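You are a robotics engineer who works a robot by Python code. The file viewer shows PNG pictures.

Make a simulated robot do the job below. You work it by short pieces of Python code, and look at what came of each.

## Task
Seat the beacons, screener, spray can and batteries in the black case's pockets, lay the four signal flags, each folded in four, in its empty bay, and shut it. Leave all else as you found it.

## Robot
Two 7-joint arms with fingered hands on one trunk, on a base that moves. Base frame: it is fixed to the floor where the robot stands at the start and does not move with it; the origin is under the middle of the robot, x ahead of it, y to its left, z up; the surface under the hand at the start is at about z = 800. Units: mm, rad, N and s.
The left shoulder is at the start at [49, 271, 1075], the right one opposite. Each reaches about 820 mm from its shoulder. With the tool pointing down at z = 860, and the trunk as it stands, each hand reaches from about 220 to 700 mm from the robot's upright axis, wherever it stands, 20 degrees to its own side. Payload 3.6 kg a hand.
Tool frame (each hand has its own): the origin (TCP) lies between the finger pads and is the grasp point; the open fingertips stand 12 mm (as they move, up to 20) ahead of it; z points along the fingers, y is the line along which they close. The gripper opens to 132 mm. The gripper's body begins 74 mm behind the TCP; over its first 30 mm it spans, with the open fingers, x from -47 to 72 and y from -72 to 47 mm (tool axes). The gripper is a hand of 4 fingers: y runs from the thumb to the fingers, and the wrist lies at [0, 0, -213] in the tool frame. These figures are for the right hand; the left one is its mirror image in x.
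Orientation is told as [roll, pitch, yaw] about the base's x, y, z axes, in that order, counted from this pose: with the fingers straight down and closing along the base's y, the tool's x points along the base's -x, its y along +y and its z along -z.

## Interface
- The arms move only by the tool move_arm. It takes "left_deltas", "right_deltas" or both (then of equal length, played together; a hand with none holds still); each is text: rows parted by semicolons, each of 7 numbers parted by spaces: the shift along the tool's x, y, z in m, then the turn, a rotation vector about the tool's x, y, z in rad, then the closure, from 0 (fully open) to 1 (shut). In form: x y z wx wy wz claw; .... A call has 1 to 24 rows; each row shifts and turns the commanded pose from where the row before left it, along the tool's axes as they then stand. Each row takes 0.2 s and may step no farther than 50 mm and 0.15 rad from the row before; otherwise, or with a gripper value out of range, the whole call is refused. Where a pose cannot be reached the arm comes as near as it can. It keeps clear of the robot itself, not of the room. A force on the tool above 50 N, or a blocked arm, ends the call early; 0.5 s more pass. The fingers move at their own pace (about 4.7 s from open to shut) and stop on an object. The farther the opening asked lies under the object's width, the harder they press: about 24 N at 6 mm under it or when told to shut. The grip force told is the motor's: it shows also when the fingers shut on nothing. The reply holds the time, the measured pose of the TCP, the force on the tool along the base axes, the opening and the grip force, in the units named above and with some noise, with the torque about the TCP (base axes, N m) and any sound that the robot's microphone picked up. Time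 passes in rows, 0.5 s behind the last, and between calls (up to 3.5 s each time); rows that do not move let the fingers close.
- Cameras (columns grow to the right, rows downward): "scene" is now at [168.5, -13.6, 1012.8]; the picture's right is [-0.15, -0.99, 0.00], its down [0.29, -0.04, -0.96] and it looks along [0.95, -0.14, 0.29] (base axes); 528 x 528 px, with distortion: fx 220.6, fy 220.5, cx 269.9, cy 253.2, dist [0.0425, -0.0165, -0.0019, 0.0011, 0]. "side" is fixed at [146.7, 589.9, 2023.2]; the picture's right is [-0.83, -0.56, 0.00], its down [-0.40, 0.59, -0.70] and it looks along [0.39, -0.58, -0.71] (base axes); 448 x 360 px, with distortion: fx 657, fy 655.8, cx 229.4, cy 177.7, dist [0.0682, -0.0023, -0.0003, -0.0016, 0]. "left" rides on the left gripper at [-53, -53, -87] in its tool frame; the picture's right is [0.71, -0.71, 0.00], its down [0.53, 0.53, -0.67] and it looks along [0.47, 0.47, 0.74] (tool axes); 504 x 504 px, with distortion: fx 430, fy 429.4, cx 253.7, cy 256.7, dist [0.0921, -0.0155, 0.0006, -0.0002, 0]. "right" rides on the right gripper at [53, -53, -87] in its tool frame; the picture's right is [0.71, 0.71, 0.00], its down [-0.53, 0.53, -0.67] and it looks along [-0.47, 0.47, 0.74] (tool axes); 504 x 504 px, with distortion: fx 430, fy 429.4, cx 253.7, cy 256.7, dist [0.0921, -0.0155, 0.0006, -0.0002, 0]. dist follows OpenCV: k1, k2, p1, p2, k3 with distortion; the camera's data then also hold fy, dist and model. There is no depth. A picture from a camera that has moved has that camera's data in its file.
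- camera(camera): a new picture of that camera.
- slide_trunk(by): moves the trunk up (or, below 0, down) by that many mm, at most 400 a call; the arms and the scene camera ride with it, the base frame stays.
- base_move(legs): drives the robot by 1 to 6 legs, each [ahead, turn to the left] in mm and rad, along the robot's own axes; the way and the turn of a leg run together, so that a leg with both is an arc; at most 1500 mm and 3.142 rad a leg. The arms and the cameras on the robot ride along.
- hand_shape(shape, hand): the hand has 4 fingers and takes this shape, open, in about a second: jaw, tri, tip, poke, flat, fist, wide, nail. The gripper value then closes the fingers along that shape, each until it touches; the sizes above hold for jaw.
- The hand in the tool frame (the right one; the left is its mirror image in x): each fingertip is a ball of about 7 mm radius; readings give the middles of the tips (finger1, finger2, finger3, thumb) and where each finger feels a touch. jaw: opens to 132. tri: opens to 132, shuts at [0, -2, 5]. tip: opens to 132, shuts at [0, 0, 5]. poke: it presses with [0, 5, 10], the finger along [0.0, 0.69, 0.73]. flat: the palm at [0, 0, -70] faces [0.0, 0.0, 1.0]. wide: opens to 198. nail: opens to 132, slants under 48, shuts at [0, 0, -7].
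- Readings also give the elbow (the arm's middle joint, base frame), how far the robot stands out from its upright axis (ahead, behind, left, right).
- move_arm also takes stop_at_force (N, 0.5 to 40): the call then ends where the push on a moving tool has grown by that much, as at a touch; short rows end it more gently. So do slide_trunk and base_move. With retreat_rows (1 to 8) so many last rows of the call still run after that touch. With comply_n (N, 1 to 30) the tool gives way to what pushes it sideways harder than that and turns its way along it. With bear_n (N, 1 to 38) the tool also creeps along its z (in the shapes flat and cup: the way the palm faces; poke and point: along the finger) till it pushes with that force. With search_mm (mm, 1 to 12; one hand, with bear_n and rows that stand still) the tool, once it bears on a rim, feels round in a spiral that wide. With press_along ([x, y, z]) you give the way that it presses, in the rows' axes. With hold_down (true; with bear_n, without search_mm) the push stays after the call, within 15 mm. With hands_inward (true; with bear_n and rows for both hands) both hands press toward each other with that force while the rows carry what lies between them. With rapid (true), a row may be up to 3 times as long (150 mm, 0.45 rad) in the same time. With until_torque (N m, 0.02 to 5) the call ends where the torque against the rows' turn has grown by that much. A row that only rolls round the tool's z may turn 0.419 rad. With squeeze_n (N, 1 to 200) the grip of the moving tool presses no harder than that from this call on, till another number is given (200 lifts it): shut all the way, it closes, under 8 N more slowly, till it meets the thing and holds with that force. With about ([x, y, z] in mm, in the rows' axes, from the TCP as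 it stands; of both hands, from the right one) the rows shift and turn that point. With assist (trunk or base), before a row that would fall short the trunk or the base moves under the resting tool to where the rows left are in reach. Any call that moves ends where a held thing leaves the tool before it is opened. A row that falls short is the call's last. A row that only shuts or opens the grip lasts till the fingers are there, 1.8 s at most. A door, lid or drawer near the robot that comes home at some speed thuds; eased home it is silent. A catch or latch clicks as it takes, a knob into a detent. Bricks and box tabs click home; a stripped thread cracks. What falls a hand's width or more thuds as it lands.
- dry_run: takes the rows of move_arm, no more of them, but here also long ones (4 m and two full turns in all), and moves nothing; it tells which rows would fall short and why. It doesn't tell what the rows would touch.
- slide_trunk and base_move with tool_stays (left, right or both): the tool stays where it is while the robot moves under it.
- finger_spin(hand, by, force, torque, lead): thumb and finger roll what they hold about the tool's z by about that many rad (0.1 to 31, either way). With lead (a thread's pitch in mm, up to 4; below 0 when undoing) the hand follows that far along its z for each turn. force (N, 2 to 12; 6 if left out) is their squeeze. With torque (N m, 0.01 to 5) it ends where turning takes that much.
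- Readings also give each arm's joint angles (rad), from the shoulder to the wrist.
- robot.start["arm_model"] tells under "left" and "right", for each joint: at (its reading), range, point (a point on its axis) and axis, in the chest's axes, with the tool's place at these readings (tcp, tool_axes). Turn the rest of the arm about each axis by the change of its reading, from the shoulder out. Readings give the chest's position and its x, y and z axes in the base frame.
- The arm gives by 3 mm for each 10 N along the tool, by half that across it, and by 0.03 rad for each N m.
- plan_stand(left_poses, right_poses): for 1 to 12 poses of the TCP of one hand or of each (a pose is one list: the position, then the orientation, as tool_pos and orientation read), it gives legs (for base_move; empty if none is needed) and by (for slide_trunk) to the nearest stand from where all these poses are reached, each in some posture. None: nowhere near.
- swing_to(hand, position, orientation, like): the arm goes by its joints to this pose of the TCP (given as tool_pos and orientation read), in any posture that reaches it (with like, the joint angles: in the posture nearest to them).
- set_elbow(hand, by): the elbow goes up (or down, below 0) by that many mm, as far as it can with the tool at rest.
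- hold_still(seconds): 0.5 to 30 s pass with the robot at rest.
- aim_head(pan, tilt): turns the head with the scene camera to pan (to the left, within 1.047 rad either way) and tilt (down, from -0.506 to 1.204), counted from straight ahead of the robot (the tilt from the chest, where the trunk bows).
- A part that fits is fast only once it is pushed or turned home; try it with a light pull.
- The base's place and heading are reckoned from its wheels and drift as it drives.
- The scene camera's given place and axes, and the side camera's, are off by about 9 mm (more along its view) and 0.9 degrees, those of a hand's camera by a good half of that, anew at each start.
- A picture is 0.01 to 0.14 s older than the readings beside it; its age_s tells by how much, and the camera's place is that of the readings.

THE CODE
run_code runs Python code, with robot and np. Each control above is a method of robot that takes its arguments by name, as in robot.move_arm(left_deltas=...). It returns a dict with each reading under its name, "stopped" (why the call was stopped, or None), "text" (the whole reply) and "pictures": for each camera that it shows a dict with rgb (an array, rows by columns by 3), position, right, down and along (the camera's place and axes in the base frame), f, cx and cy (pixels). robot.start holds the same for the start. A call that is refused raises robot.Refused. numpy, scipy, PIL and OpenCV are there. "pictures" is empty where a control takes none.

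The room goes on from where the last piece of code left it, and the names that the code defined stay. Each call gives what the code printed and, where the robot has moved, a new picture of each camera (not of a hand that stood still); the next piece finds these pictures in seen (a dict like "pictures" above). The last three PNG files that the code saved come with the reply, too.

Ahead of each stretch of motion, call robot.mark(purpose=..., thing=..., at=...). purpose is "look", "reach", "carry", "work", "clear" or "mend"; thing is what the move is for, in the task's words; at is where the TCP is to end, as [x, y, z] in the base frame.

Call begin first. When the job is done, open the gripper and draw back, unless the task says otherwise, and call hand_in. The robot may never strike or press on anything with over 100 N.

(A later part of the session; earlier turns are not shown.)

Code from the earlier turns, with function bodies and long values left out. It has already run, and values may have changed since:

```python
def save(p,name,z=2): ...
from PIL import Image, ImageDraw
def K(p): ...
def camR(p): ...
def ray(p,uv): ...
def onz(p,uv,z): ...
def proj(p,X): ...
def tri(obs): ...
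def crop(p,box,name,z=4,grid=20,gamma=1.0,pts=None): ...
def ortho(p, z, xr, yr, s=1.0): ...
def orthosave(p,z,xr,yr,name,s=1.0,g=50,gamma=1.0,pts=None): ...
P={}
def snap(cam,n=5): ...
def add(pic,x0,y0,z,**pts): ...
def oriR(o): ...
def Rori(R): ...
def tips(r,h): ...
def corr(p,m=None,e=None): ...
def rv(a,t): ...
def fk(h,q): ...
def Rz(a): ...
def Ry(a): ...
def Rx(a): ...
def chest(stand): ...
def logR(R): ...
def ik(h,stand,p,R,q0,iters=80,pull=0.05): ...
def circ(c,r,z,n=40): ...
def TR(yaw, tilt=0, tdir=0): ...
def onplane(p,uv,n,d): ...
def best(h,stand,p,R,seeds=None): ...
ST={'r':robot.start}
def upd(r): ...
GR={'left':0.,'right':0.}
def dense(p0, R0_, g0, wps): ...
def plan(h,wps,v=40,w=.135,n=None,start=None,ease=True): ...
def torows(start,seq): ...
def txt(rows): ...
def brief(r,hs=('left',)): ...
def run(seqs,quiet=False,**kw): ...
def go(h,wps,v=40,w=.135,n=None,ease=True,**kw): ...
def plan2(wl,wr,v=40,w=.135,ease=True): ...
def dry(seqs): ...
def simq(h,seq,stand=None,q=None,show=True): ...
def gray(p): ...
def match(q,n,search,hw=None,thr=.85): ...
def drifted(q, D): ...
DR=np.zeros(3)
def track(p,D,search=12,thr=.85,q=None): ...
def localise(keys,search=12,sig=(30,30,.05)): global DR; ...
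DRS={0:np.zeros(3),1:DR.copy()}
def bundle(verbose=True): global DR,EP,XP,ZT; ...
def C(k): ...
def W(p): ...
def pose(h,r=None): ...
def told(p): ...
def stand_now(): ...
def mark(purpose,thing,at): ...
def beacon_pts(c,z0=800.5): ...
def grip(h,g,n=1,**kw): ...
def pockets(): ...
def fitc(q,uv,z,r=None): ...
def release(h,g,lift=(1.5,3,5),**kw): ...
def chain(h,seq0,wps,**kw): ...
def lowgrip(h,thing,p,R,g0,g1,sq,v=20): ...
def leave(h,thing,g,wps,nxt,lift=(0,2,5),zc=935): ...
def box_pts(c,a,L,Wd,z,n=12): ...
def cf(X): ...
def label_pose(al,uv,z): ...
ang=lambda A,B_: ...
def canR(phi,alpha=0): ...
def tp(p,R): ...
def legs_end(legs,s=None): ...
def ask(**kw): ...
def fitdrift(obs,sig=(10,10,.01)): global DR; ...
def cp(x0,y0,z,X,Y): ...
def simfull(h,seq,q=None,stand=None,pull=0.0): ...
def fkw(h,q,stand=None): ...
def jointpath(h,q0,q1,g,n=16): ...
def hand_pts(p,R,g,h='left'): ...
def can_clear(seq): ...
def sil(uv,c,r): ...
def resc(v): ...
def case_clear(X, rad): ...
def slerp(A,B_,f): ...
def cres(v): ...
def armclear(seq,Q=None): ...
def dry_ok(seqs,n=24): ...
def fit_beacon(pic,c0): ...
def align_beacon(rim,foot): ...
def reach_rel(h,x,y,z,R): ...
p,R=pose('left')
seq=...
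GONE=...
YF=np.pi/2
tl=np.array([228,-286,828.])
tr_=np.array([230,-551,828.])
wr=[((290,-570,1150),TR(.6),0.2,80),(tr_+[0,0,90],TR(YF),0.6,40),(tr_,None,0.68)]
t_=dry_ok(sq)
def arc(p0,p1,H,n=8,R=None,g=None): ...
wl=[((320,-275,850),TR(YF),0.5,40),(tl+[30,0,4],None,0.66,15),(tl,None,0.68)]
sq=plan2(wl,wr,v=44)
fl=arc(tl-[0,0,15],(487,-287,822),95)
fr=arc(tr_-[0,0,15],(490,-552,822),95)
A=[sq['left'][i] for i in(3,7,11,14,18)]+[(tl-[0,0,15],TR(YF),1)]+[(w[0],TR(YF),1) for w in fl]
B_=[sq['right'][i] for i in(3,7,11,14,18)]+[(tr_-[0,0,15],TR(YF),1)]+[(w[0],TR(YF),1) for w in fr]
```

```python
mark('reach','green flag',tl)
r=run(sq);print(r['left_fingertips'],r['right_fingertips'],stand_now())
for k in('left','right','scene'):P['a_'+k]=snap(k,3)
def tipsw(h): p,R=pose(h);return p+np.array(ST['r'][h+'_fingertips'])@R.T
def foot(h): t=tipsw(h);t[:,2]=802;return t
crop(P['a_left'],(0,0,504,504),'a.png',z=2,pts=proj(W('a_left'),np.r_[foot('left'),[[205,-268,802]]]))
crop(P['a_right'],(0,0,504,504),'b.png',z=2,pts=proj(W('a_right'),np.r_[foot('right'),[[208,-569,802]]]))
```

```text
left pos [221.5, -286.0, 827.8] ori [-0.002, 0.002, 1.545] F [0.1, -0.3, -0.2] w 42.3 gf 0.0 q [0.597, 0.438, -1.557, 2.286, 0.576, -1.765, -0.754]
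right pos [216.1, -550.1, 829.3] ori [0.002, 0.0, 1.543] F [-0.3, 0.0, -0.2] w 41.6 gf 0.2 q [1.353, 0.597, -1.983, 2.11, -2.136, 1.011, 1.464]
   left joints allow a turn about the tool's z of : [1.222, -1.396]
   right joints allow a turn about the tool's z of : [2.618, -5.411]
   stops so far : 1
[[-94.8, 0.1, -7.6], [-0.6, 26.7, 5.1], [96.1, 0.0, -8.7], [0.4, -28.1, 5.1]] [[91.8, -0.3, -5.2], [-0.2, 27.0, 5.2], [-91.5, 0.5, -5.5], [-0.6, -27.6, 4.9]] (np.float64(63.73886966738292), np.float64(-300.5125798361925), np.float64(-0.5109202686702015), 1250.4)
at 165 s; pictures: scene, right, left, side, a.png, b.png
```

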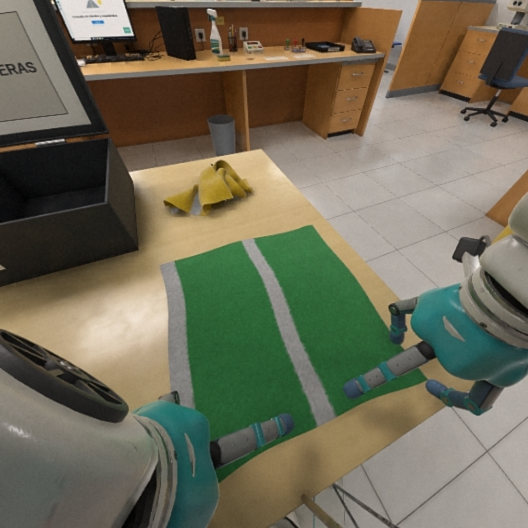

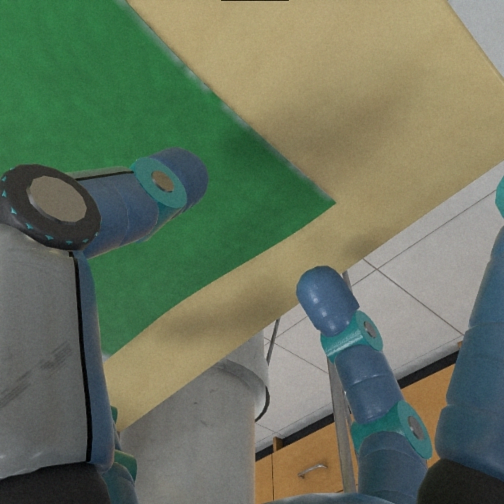

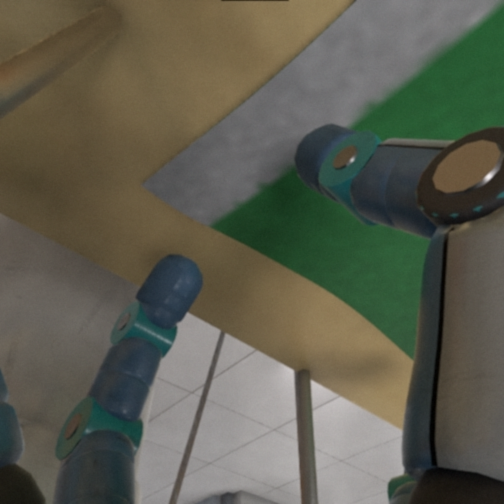

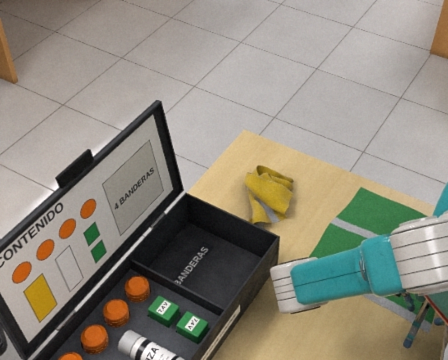

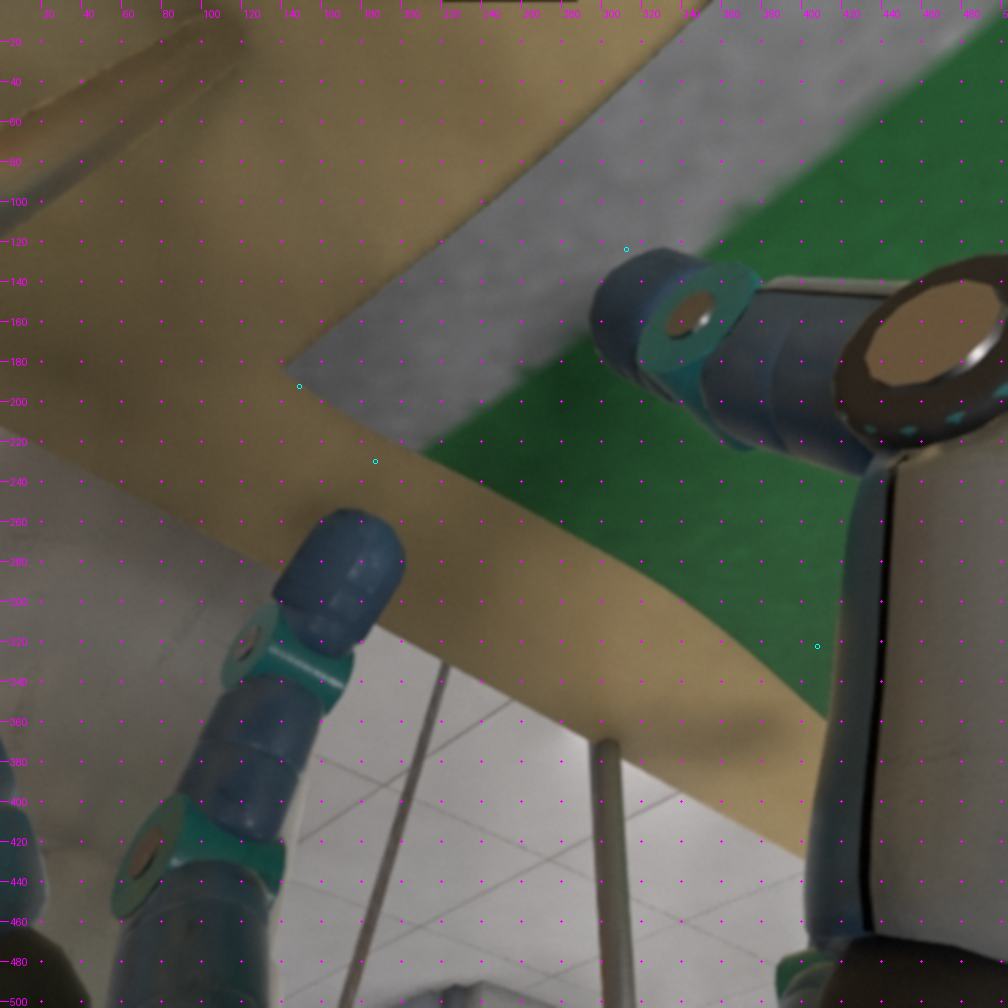

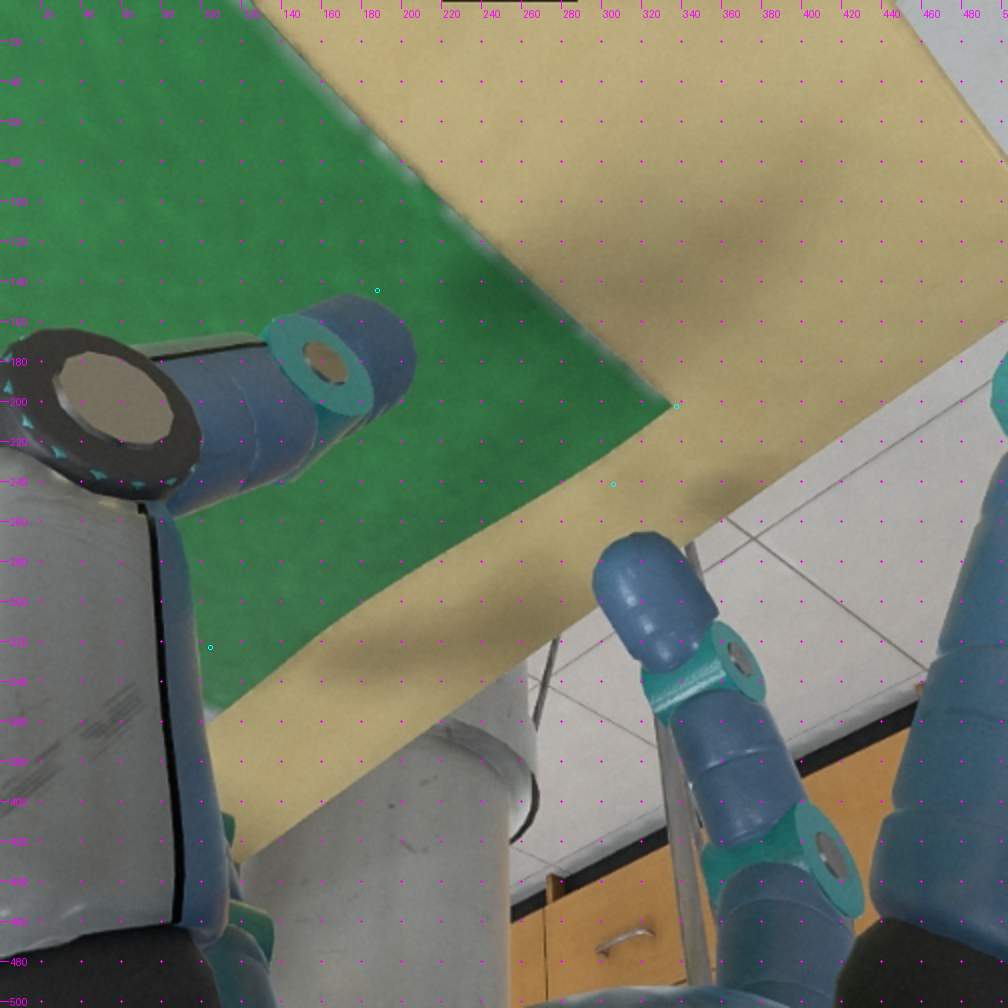

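```python
ar=W('a_right');d=ray(ar,[(253,450),(268,400)]);o=ar['position'];c=np.array(stand_now()[:2])
for dd in d:
    u=dd[:2]/np.linalg.norm(dd[:2]);v=c-o[:2];print('col r',abs(u[0]*v[1]-u[1]*v[0]),'z',o[2]+dd[2]/np.linalg.norm(dd[:2])*(u@v))
def both(g,n,hs=('left','right'),**kw):
    r=upd(robot.move_arm(**{h+'_deltas':txt([[0]*6+[g]]*n) for h in hs},**kw))
    for h in hs: GR[h]=g
    brief(r,hs);print([r[h+'_fingertips'] for h in hs]);return r
mark('work','green flag',(228,-286,812))
r=run(plan2([((229,-285,818),TR(YF),None)],[((230,-551,818),TR(YF),None)],v=8),quiet=True)
r=both(0.68,6,bear_n=4,squeeze_n=200)
```

```text
col r 57.93399517269884 z 753.1924677305989
col r 72.0147081961043 z 708.595912981697
left pos [222.2, -283.7, 812.5] ori [-0.006, 0.002, 1.543] F [0.0, -0.3, 4.3] w 42.7 gf 0.1 q [0.585, 0.449, -1.581, 2.25, 0.546, -1.719, -0.77]
right pos [217.2, -550.5, 811.5] ori [-0.005, 0.0, 1.548] F [0.7, -0.2, 3.8] w 42.0 gf 0.1 q [1.312, 0.578, -1.993, 2.063, -2.175, 0.998, 1.454]
   left_mean force : [0.2, -0.38, 1.67]
   right_mean force : [0.11, 0.05, 1.1]
   right_touch : [None, [-1.8, 26.7, 14.0], None, None]
   left joints allow a turn about the tool's z of : [1.222, -3.665]
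   right joints allow a turn about the tool's z of : [2.618, -5.236]
   stops so far : 1
[[[-94.8, 0.1, -7.6], [-0.6, 26.7, 5.1], [96.1, 0.0, -8.7], [0.4, -28.1, 5.1]], [[90.5, -0.1, -4.0], [-0.2, 27.0, 5.2], [-93.6, -0.8, -6.1], [0.1, -27.1, 5.5]]]
at 168 s; pictures: scene, right, left, side
```

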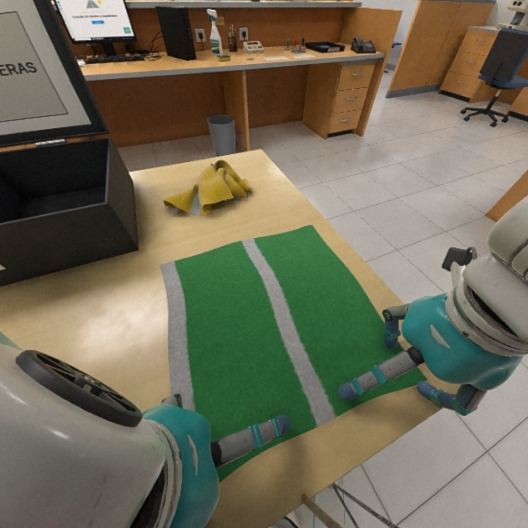

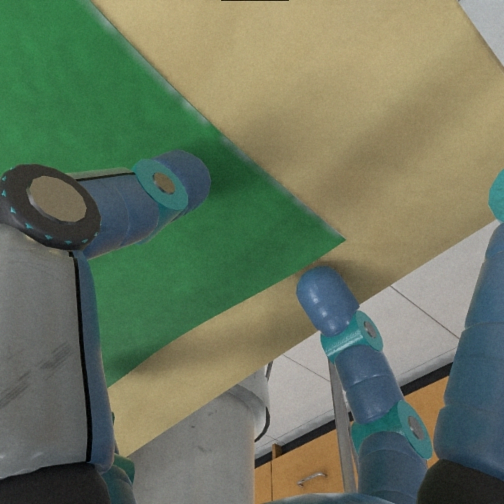

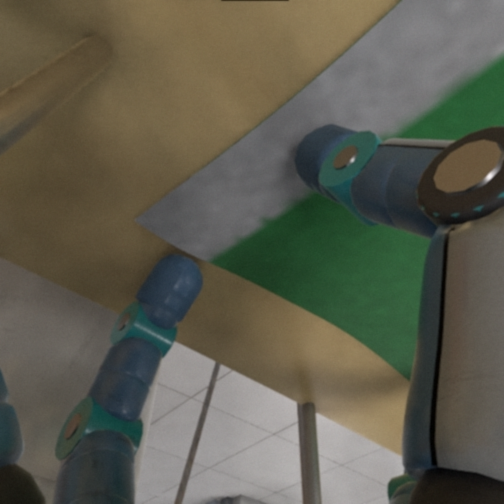

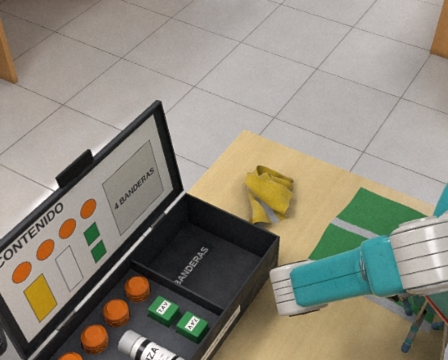

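```python
r=both(1.0,3,bear_n=4)
for k in('left','right','scene'):P['a_'+k]=snap(k,3)
Image.fromarray(np.concatenate([P['a_left']['rgb'],P['a_right']['rgb']],1)).resize((1764,882),Image.BICUBIC).save('a.png')
```

```text
left pos [221.9, -284.3, 814.6] ori [0.0, -0.003, 1.55] F [-1.1, -0.4, 3.4] w 0.0 gf 24.2 q [0.586, 0.447, -1.573, 2.251, 0.56, -1.726, -0.766]
right pos [216.7, -549.6, 815.3] ori [-0.002, -0.002, 1.548] F [-0.3, 1.0, 5.8] w 0.0 gf 23.9 q [1.318, 0.581, -1.988, 2.072, -2.162, 1.002, 1.45]
   left_mean force : [-1.14, -0.34, 3.44]
   right_mean force : [-0.43, 0.52, 4.36]
   right_touch : [None, [-0.2, 6.1, 16.1], None, None]
   left joints allow a turn about the tool's z of : [3.142, -3.665]
   right joints allow a turn about the tool's z of : [2.618, -5.236]
   stops so far : 1
[[[-83.9, -0.2, -0.3], [0.5, 6.0, 6.8], [77.3, -0.3, 2.9], [0.9, -6.2, 6.2]], [[81.5, -0.4, 1.8], [0.1, 5.6, 8.7], [-79.6, 0.2, 2.6], [0.6, -7.1, 7.5]]]
at 171 s; pictures: scene, right, left, side, a.png
```

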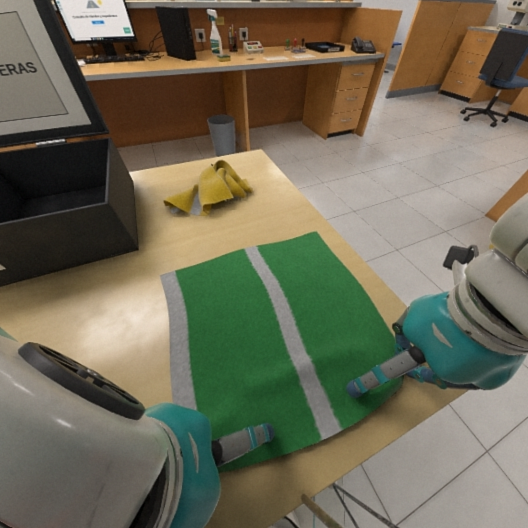

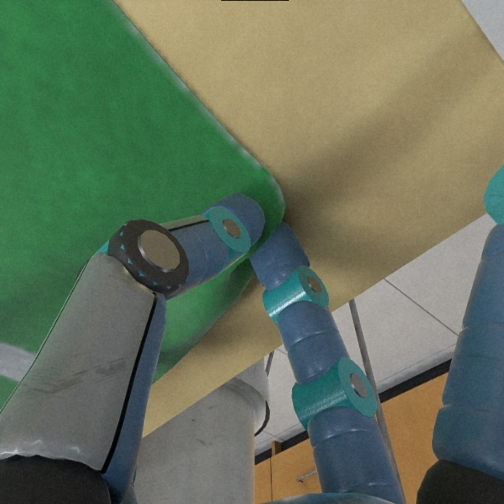

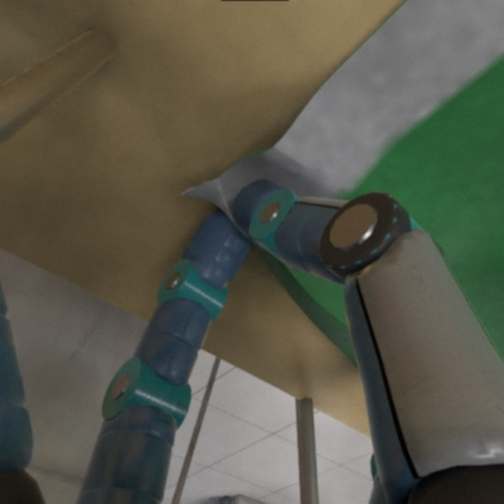

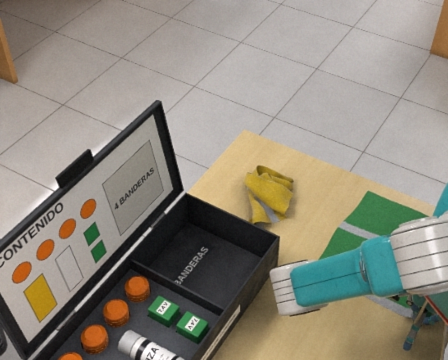

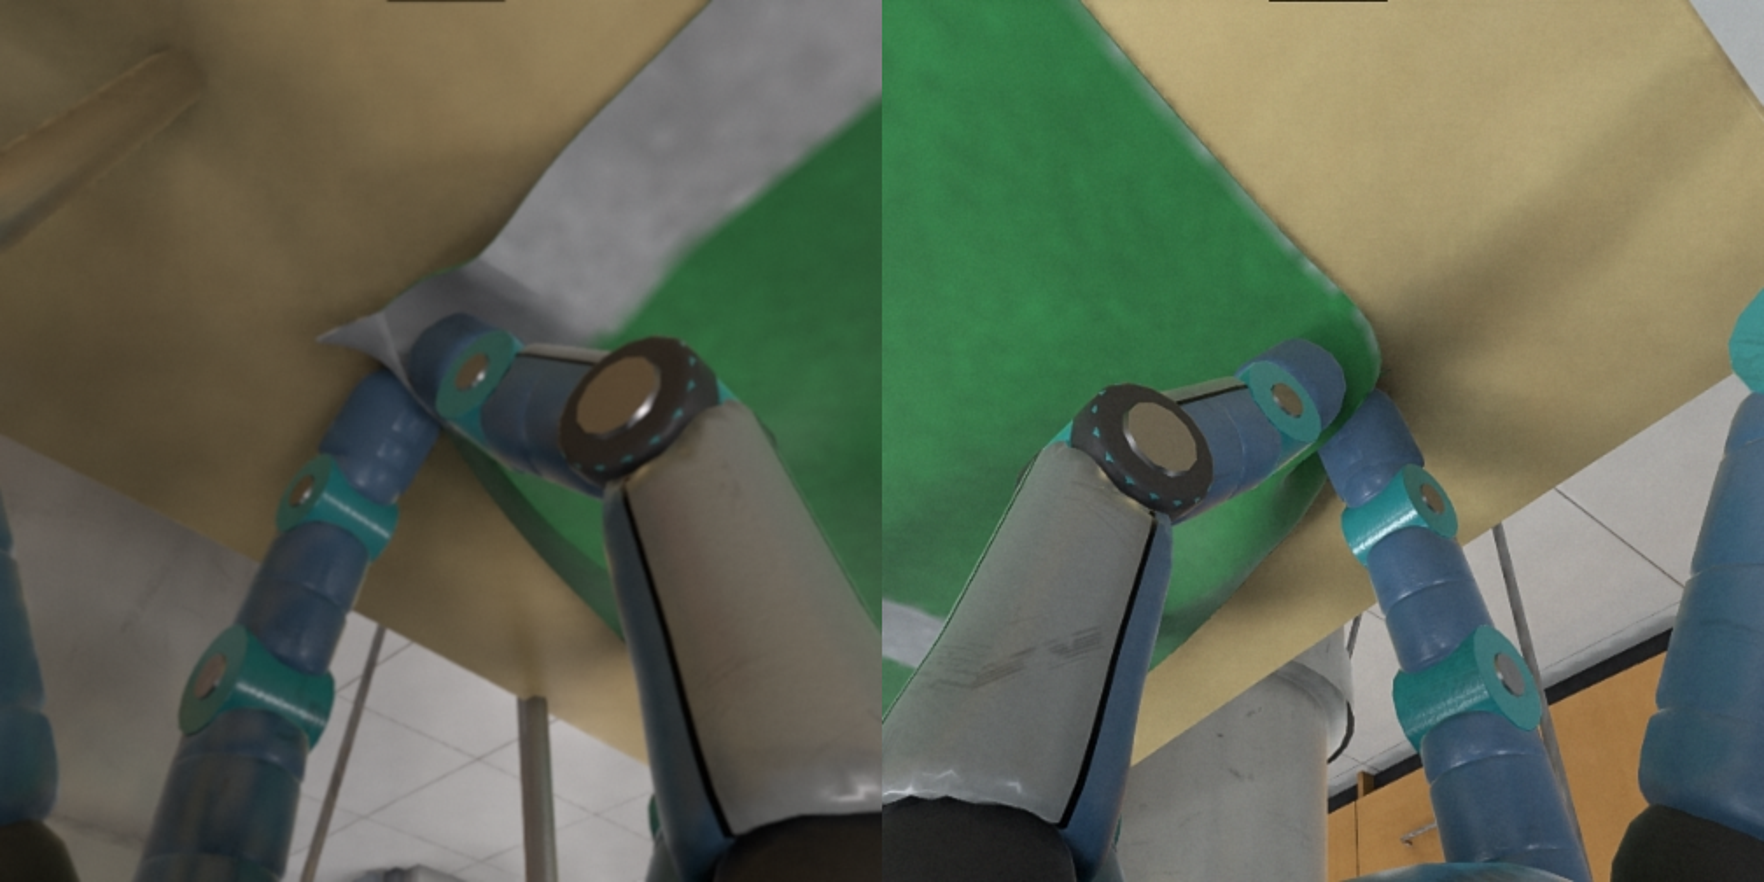

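```python
sc=W('a_scene');print(onz(sc,[(161,274),(316,232)],802))
pl,_=pose('left');pr,_=pose('right')
mark('work','green flag',(468,-287,822))
fl=arc(pl,(468,-287,822),90);fr=arc(pr,(470,-552,822),90)
r=run(plan2(fl[:3],fr[:3],v=20))
for k in('left','right','scene'):P['a_'+k]=snap(k,3)
save(P['a_scene'],'a.png',2)
```

```text
[[ 486.464 -270.337  802.   ]
 [ 488.003 -567.211  802.   ]]
left pos [305.1, -287.1, 899.4] ori [0.0, -0.005, 1.55] F [-0.2, -0.5, -0.2] w 0.0 gf 24.0 q [0.801, 0.644, -1.344, 2.414, 0.913, -1.747, -0.805]
right pos [299.9, -553.0, 899.8] ori [0.0, 0.0, 1.546] F [0.1, 0.2, 0.1] w 0.0 gf 24.0 q [1.527, 0.592, -1.836, 1.965, -1.773, 1.035, 1.206]
   left joints allow a turn about the tool's z of : [3.316, -4.014]
   right joints allow a turn about the tool's z of : [1.92, -4.189]
   stops so far : 1
at 174 s; pictures: scene, right, left, side, a.png
```

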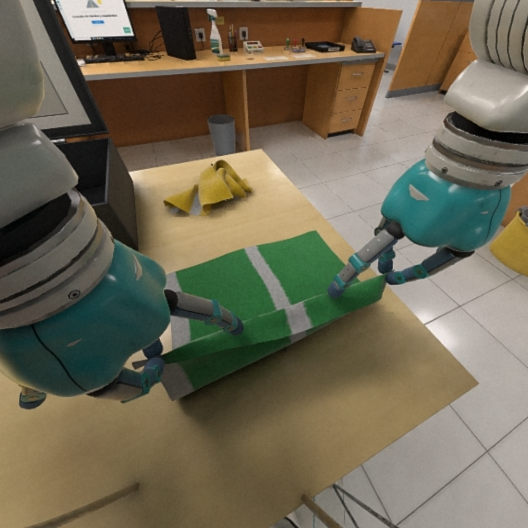

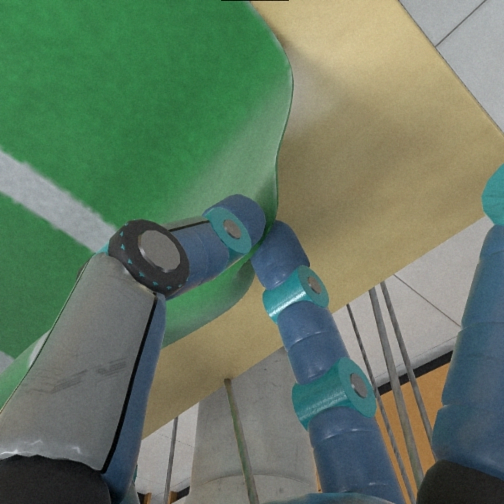

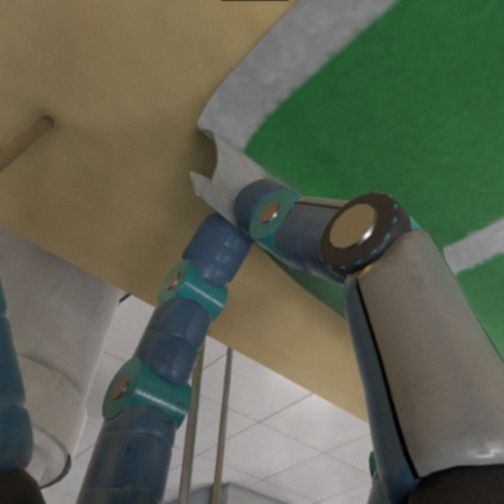

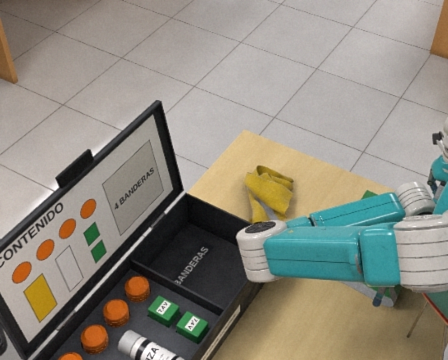

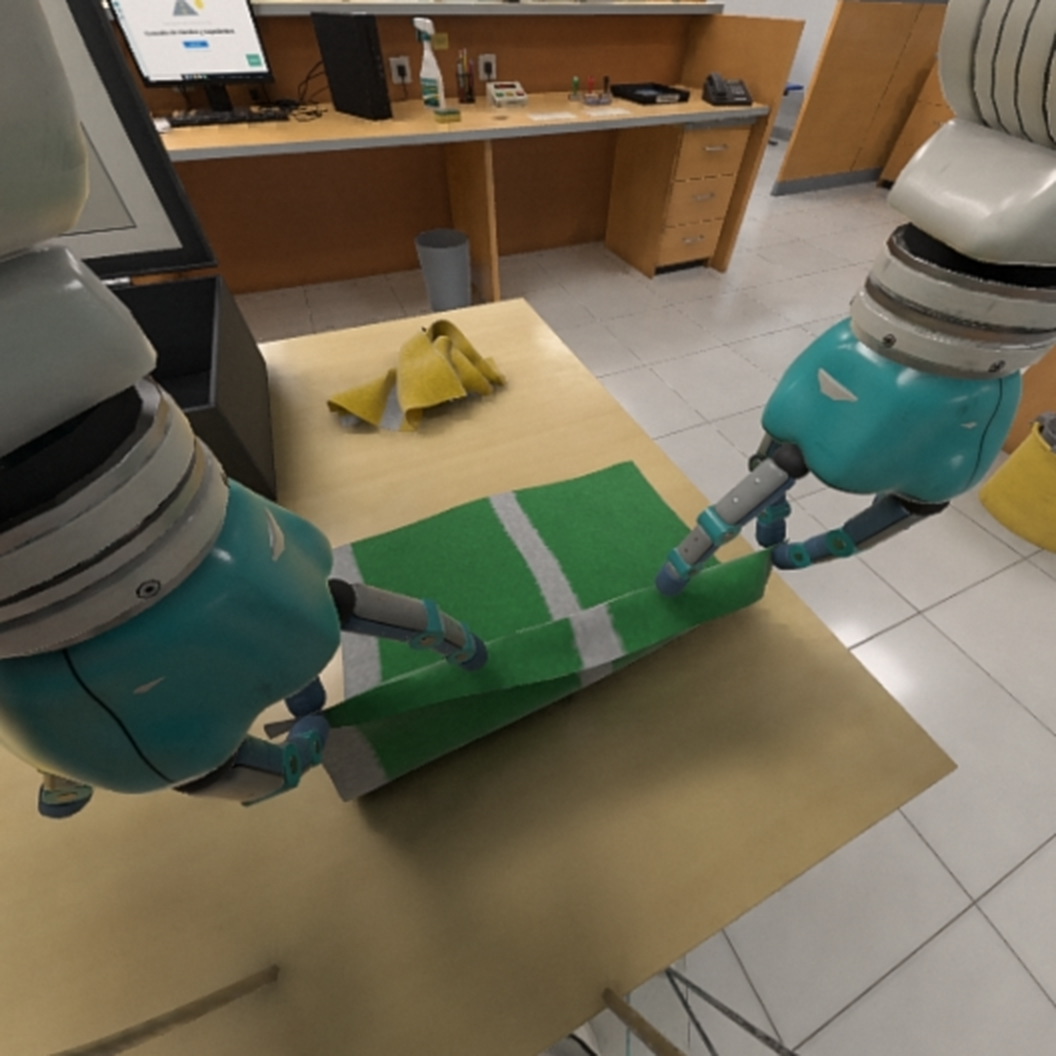

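```python
r=run(plan2([((350,-287,903),None,None,30),((410,-287,882),None,None,30),((455,-287,832),None,None)],[((352,-551,903),None,None,30),((412,-550,882),None,None,30),((457,-549,832),None,None)],v=22))
for k in('left','right','scene'):P['a_'+k]=snap(k,3)
crop(P['a_scene'],(80,150,440,420),'a.png',z=4,grid=0)
Image.fromarray(np.concatenate([P['a_left']['rgb'],P['a_right']['rgb']],1)).resize((1764,882),Image.BICUBIC).save('b.png')
```

```text
left pos [448.1, -292.3, 831.8] ori [0.0, -0.002, 1.546] F [-0.1, -0.3, -0.3] w 0.0 gf 24.3 q [0.792, 0.843, -1.288, 2.002, 0.977, -1.395, -1.307]
right pos [443.5, -553.6, 832.3] ori [-0.002, 0.003, 1.548] F [0.1, 0.4, -0.1] w 0.0 gf 23.9 q [1.382, 0.22, -1.756, 1.119, -1.566, 1.054, 0.677]
   left joints allow a turn about the tool's z of : [2.443, -5.061]
   right joints allow a turn about the tool's z of : [2.269, -3.665]
   stops so far : 1
at 176 s; pictures: scene, right, left, side, a.png, b.png
```

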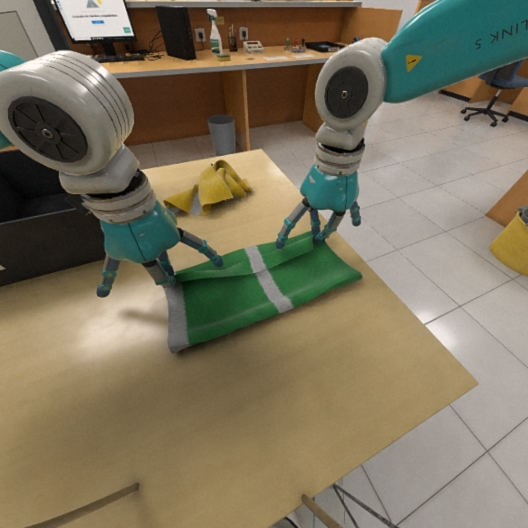

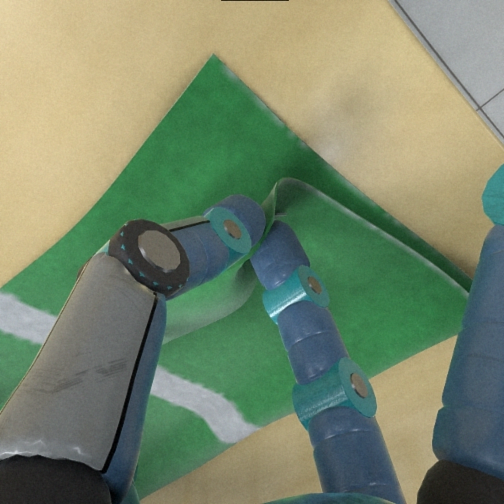

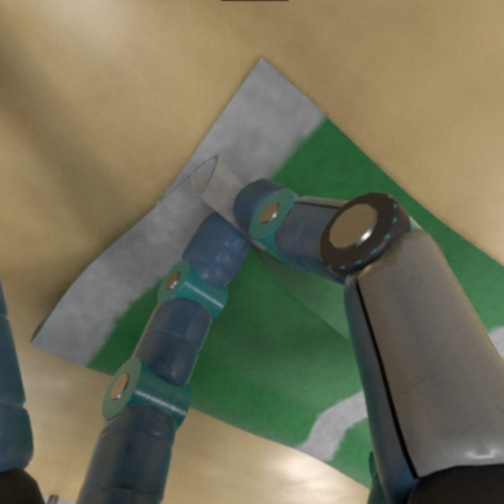

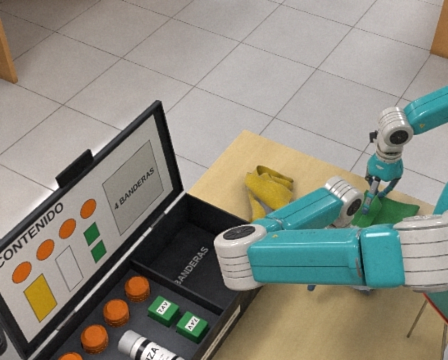

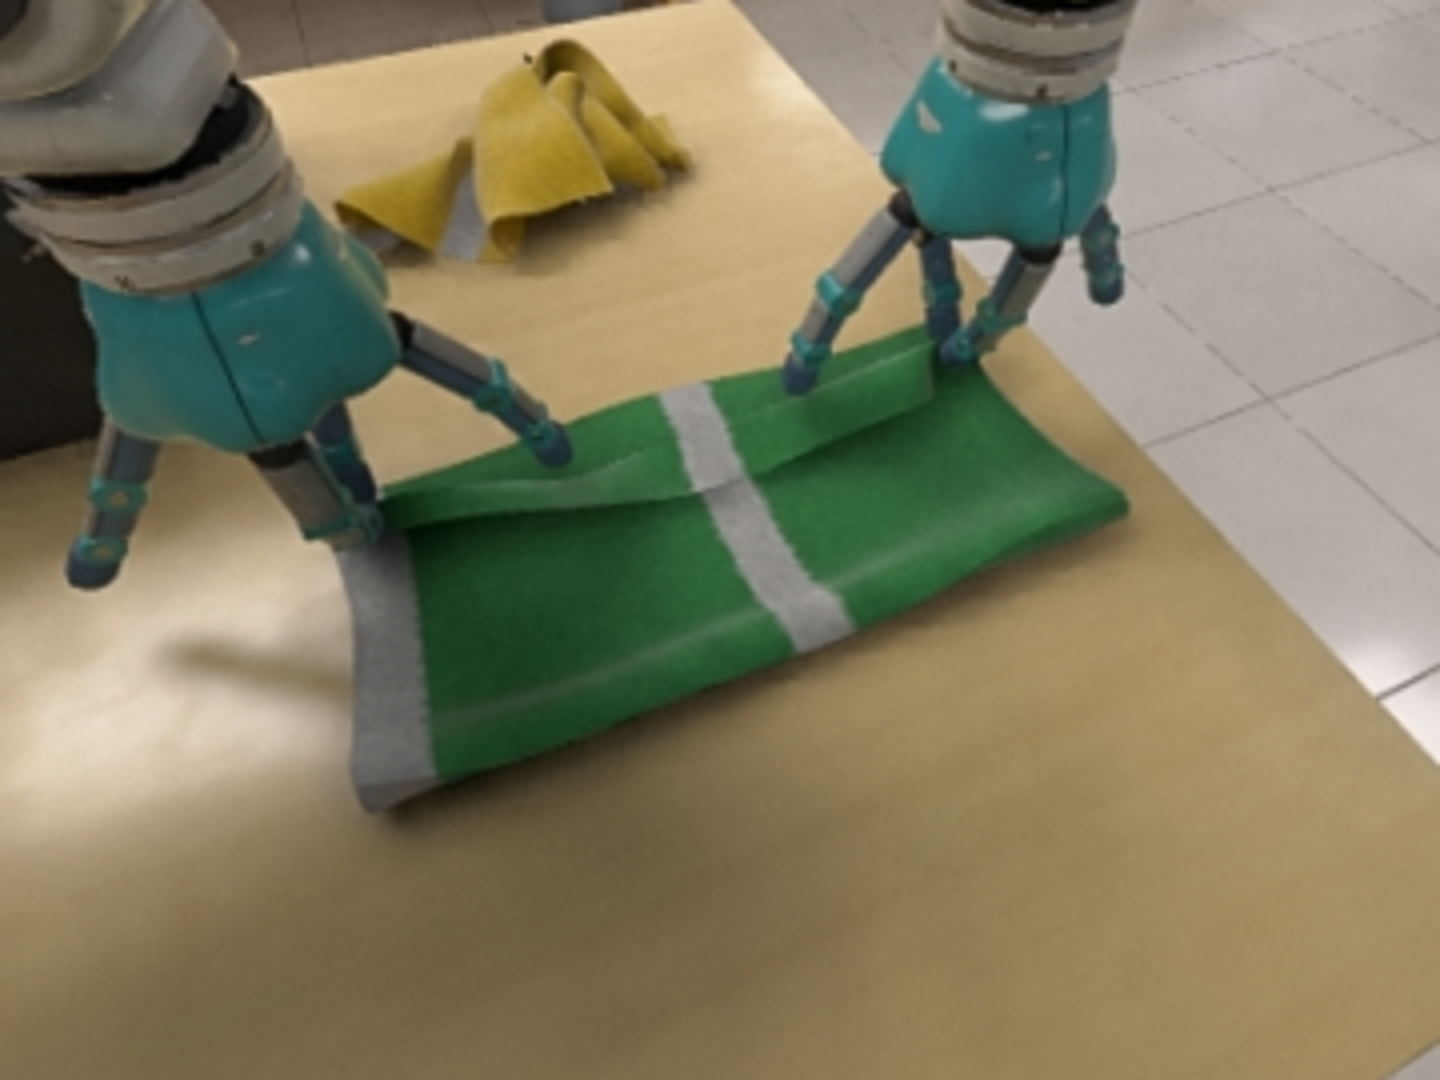

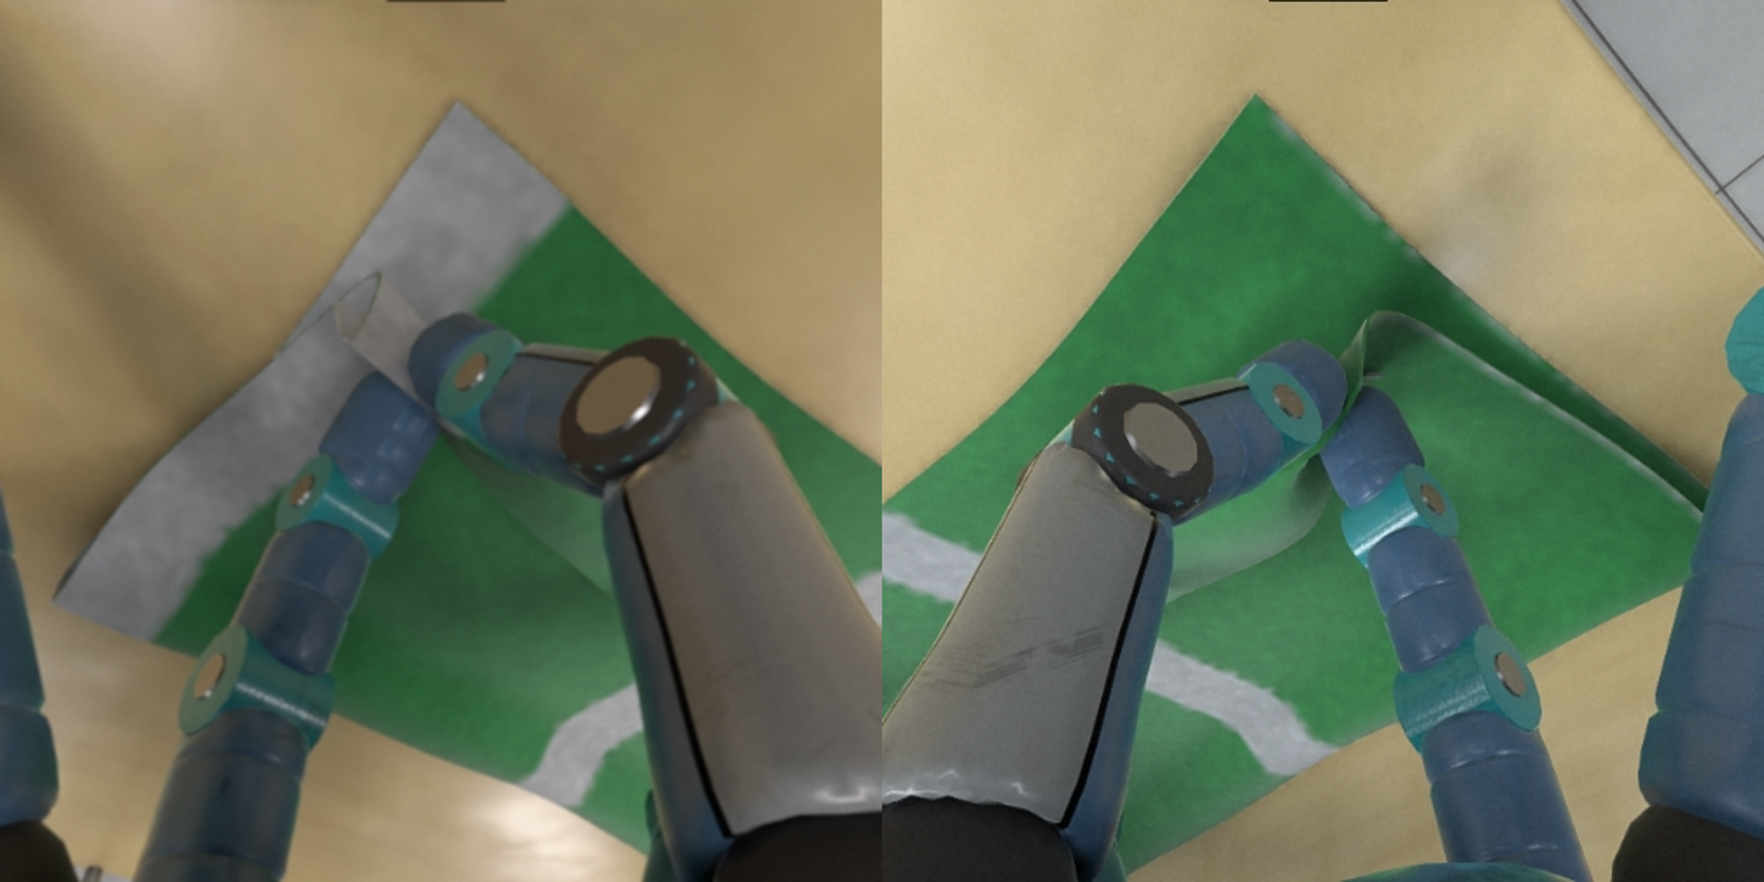

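```python
import inspect
for k in ['grFL','grFR','grNL','gsR','gsL']:
    GONE.add(k)
print(pose('left')[0],pose('right')[0],stand_now())
P['g10']=snap('scene'); P['g10l']=snap('left'); P['g10r']=snap('right'); P['g10s']=snap('side')
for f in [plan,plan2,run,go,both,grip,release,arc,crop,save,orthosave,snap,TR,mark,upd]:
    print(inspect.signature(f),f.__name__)
save(P['g10'],'a.png') if False else None
```

```text
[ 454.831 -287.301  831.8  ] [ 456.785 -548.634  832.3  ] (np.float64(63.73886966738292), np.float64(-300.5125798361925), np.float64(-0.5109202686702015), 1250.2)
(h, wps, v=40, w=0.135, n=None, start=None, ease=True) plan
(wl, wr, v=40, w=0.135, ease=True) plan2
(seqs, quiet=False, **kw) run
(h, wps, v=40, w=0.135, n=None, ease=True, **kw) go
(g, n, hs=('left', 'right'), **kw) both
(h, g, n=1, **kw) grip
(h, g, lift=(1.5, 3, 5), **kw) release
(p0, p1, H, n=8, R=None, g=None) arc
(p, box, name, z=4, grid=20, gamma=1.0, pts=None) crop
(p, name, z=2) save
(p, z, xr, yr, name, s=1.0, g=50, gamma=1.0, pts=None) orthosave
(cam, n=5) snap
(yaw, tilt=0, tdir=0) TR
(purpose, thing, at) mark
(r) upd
at 176 s; pictures: none, as the robot has not moved
```

```python
save(P['g10'],'a.png'); save(P['g10l'],'b.png'); save(P['g10r'],'c.png')
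```

```text
at 176 s; pictures: a.png, b.png, c.png
```

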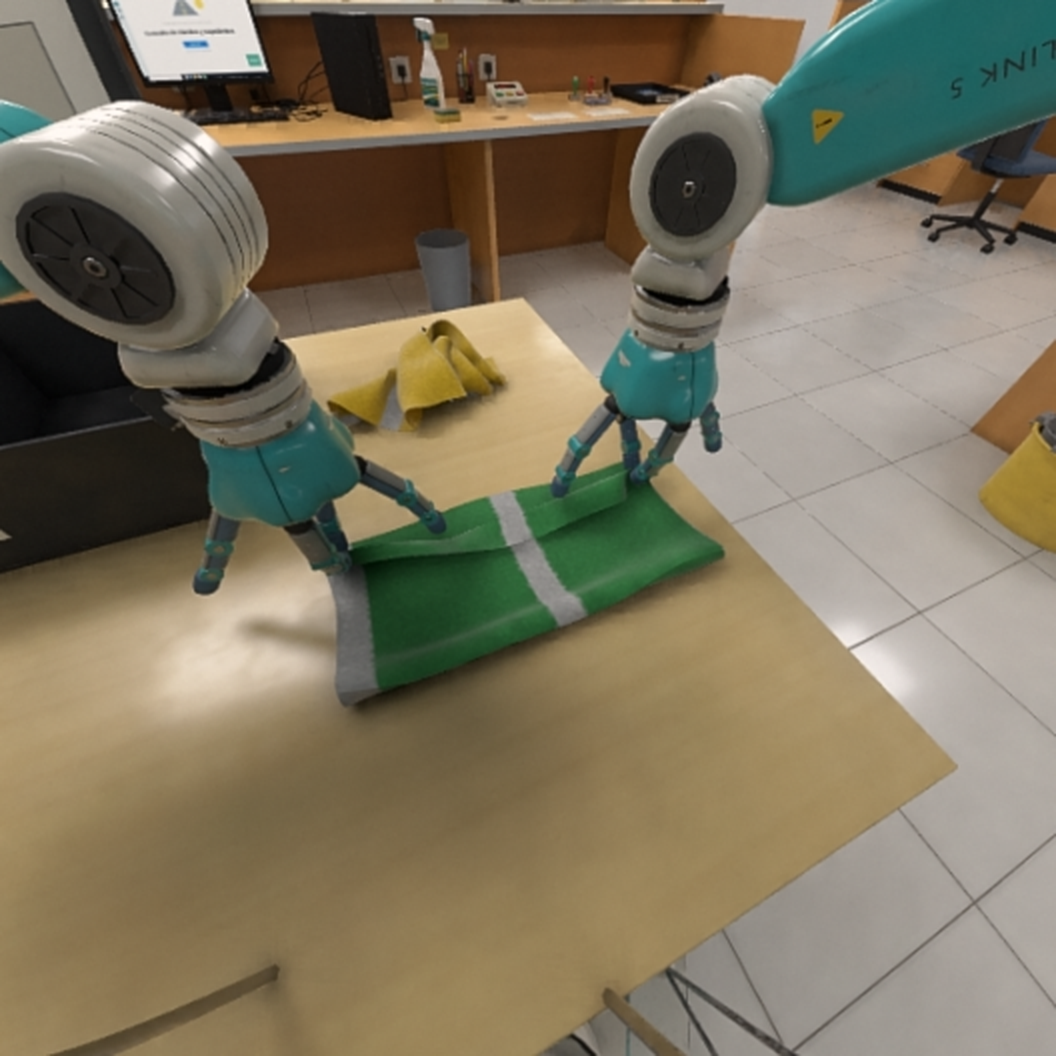

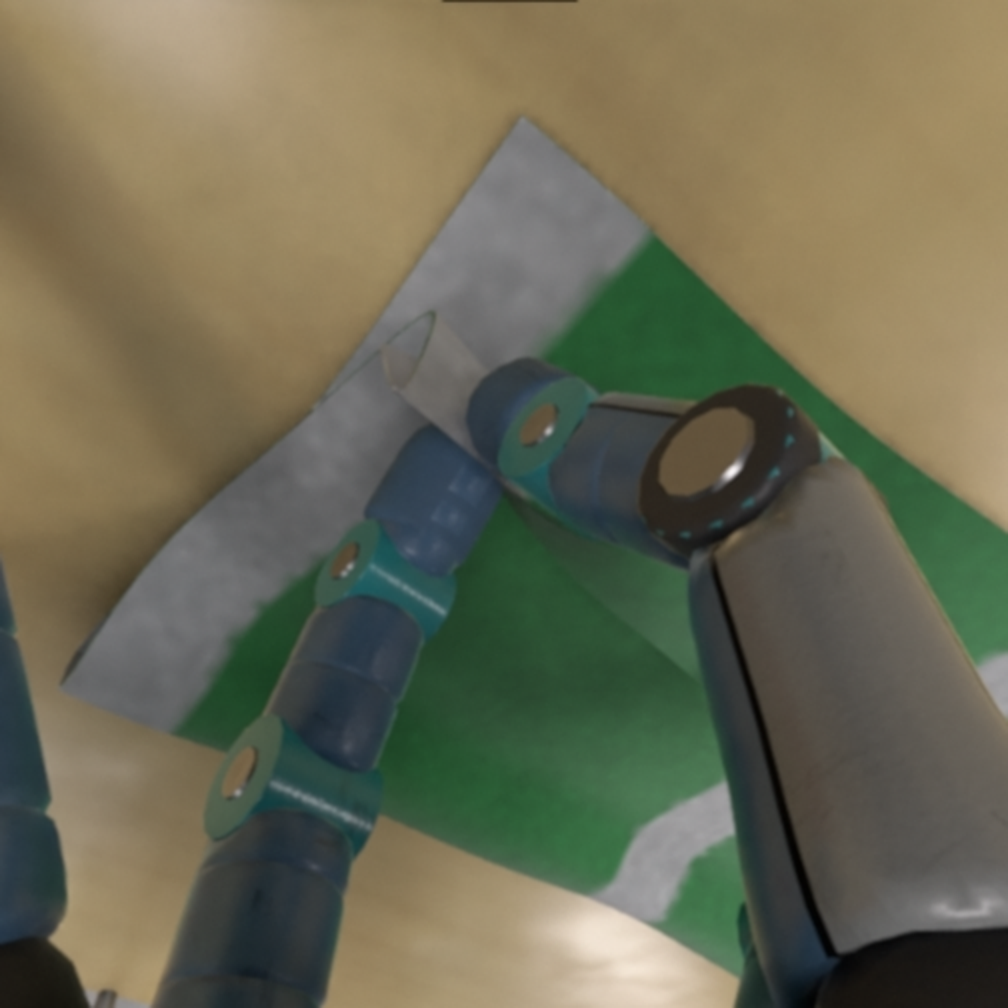

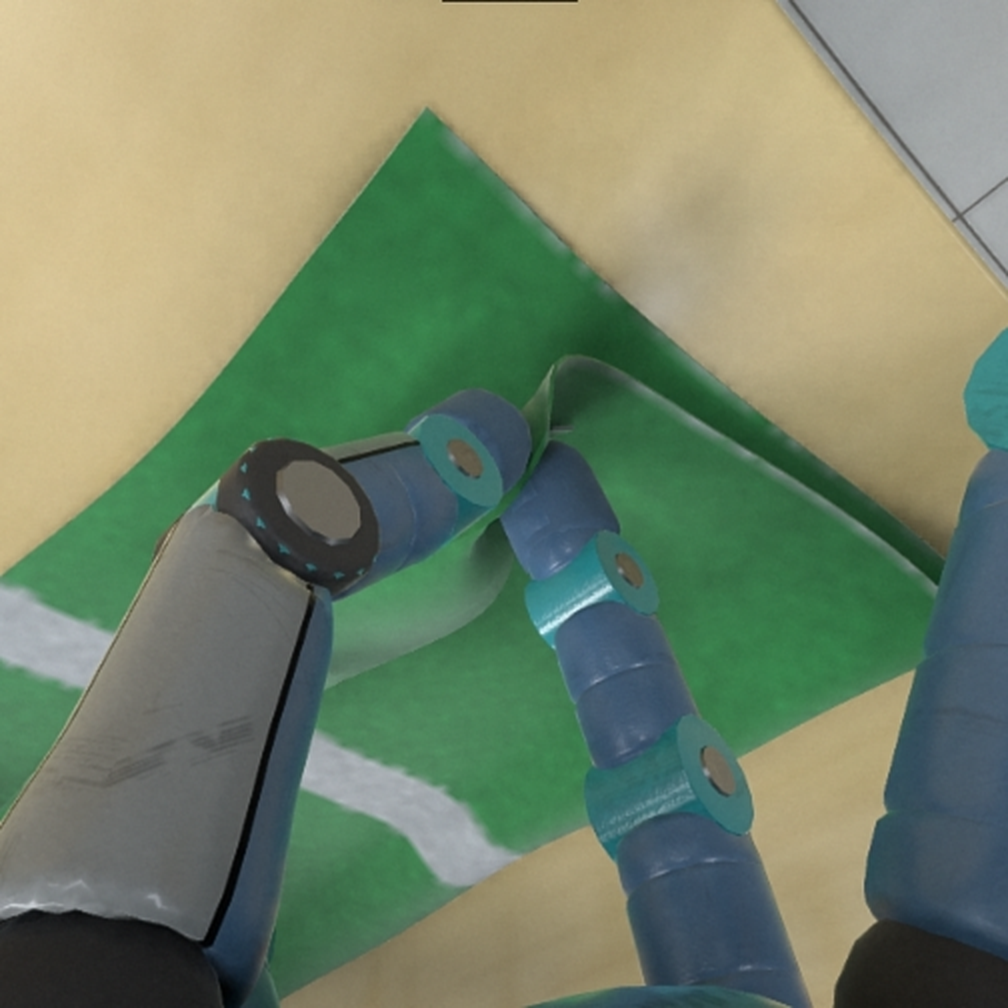

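```python
crop(P['g10'],(150,215,280,330),'a.png',z=8,grid=20); crop(P['g10'],(250,200,380,315),'b.png',z=8,grid=20); save(P['g10s'],'c.png',z=2)
```

```text
at 176 s; pictures: a.png, b.png, c.png
```

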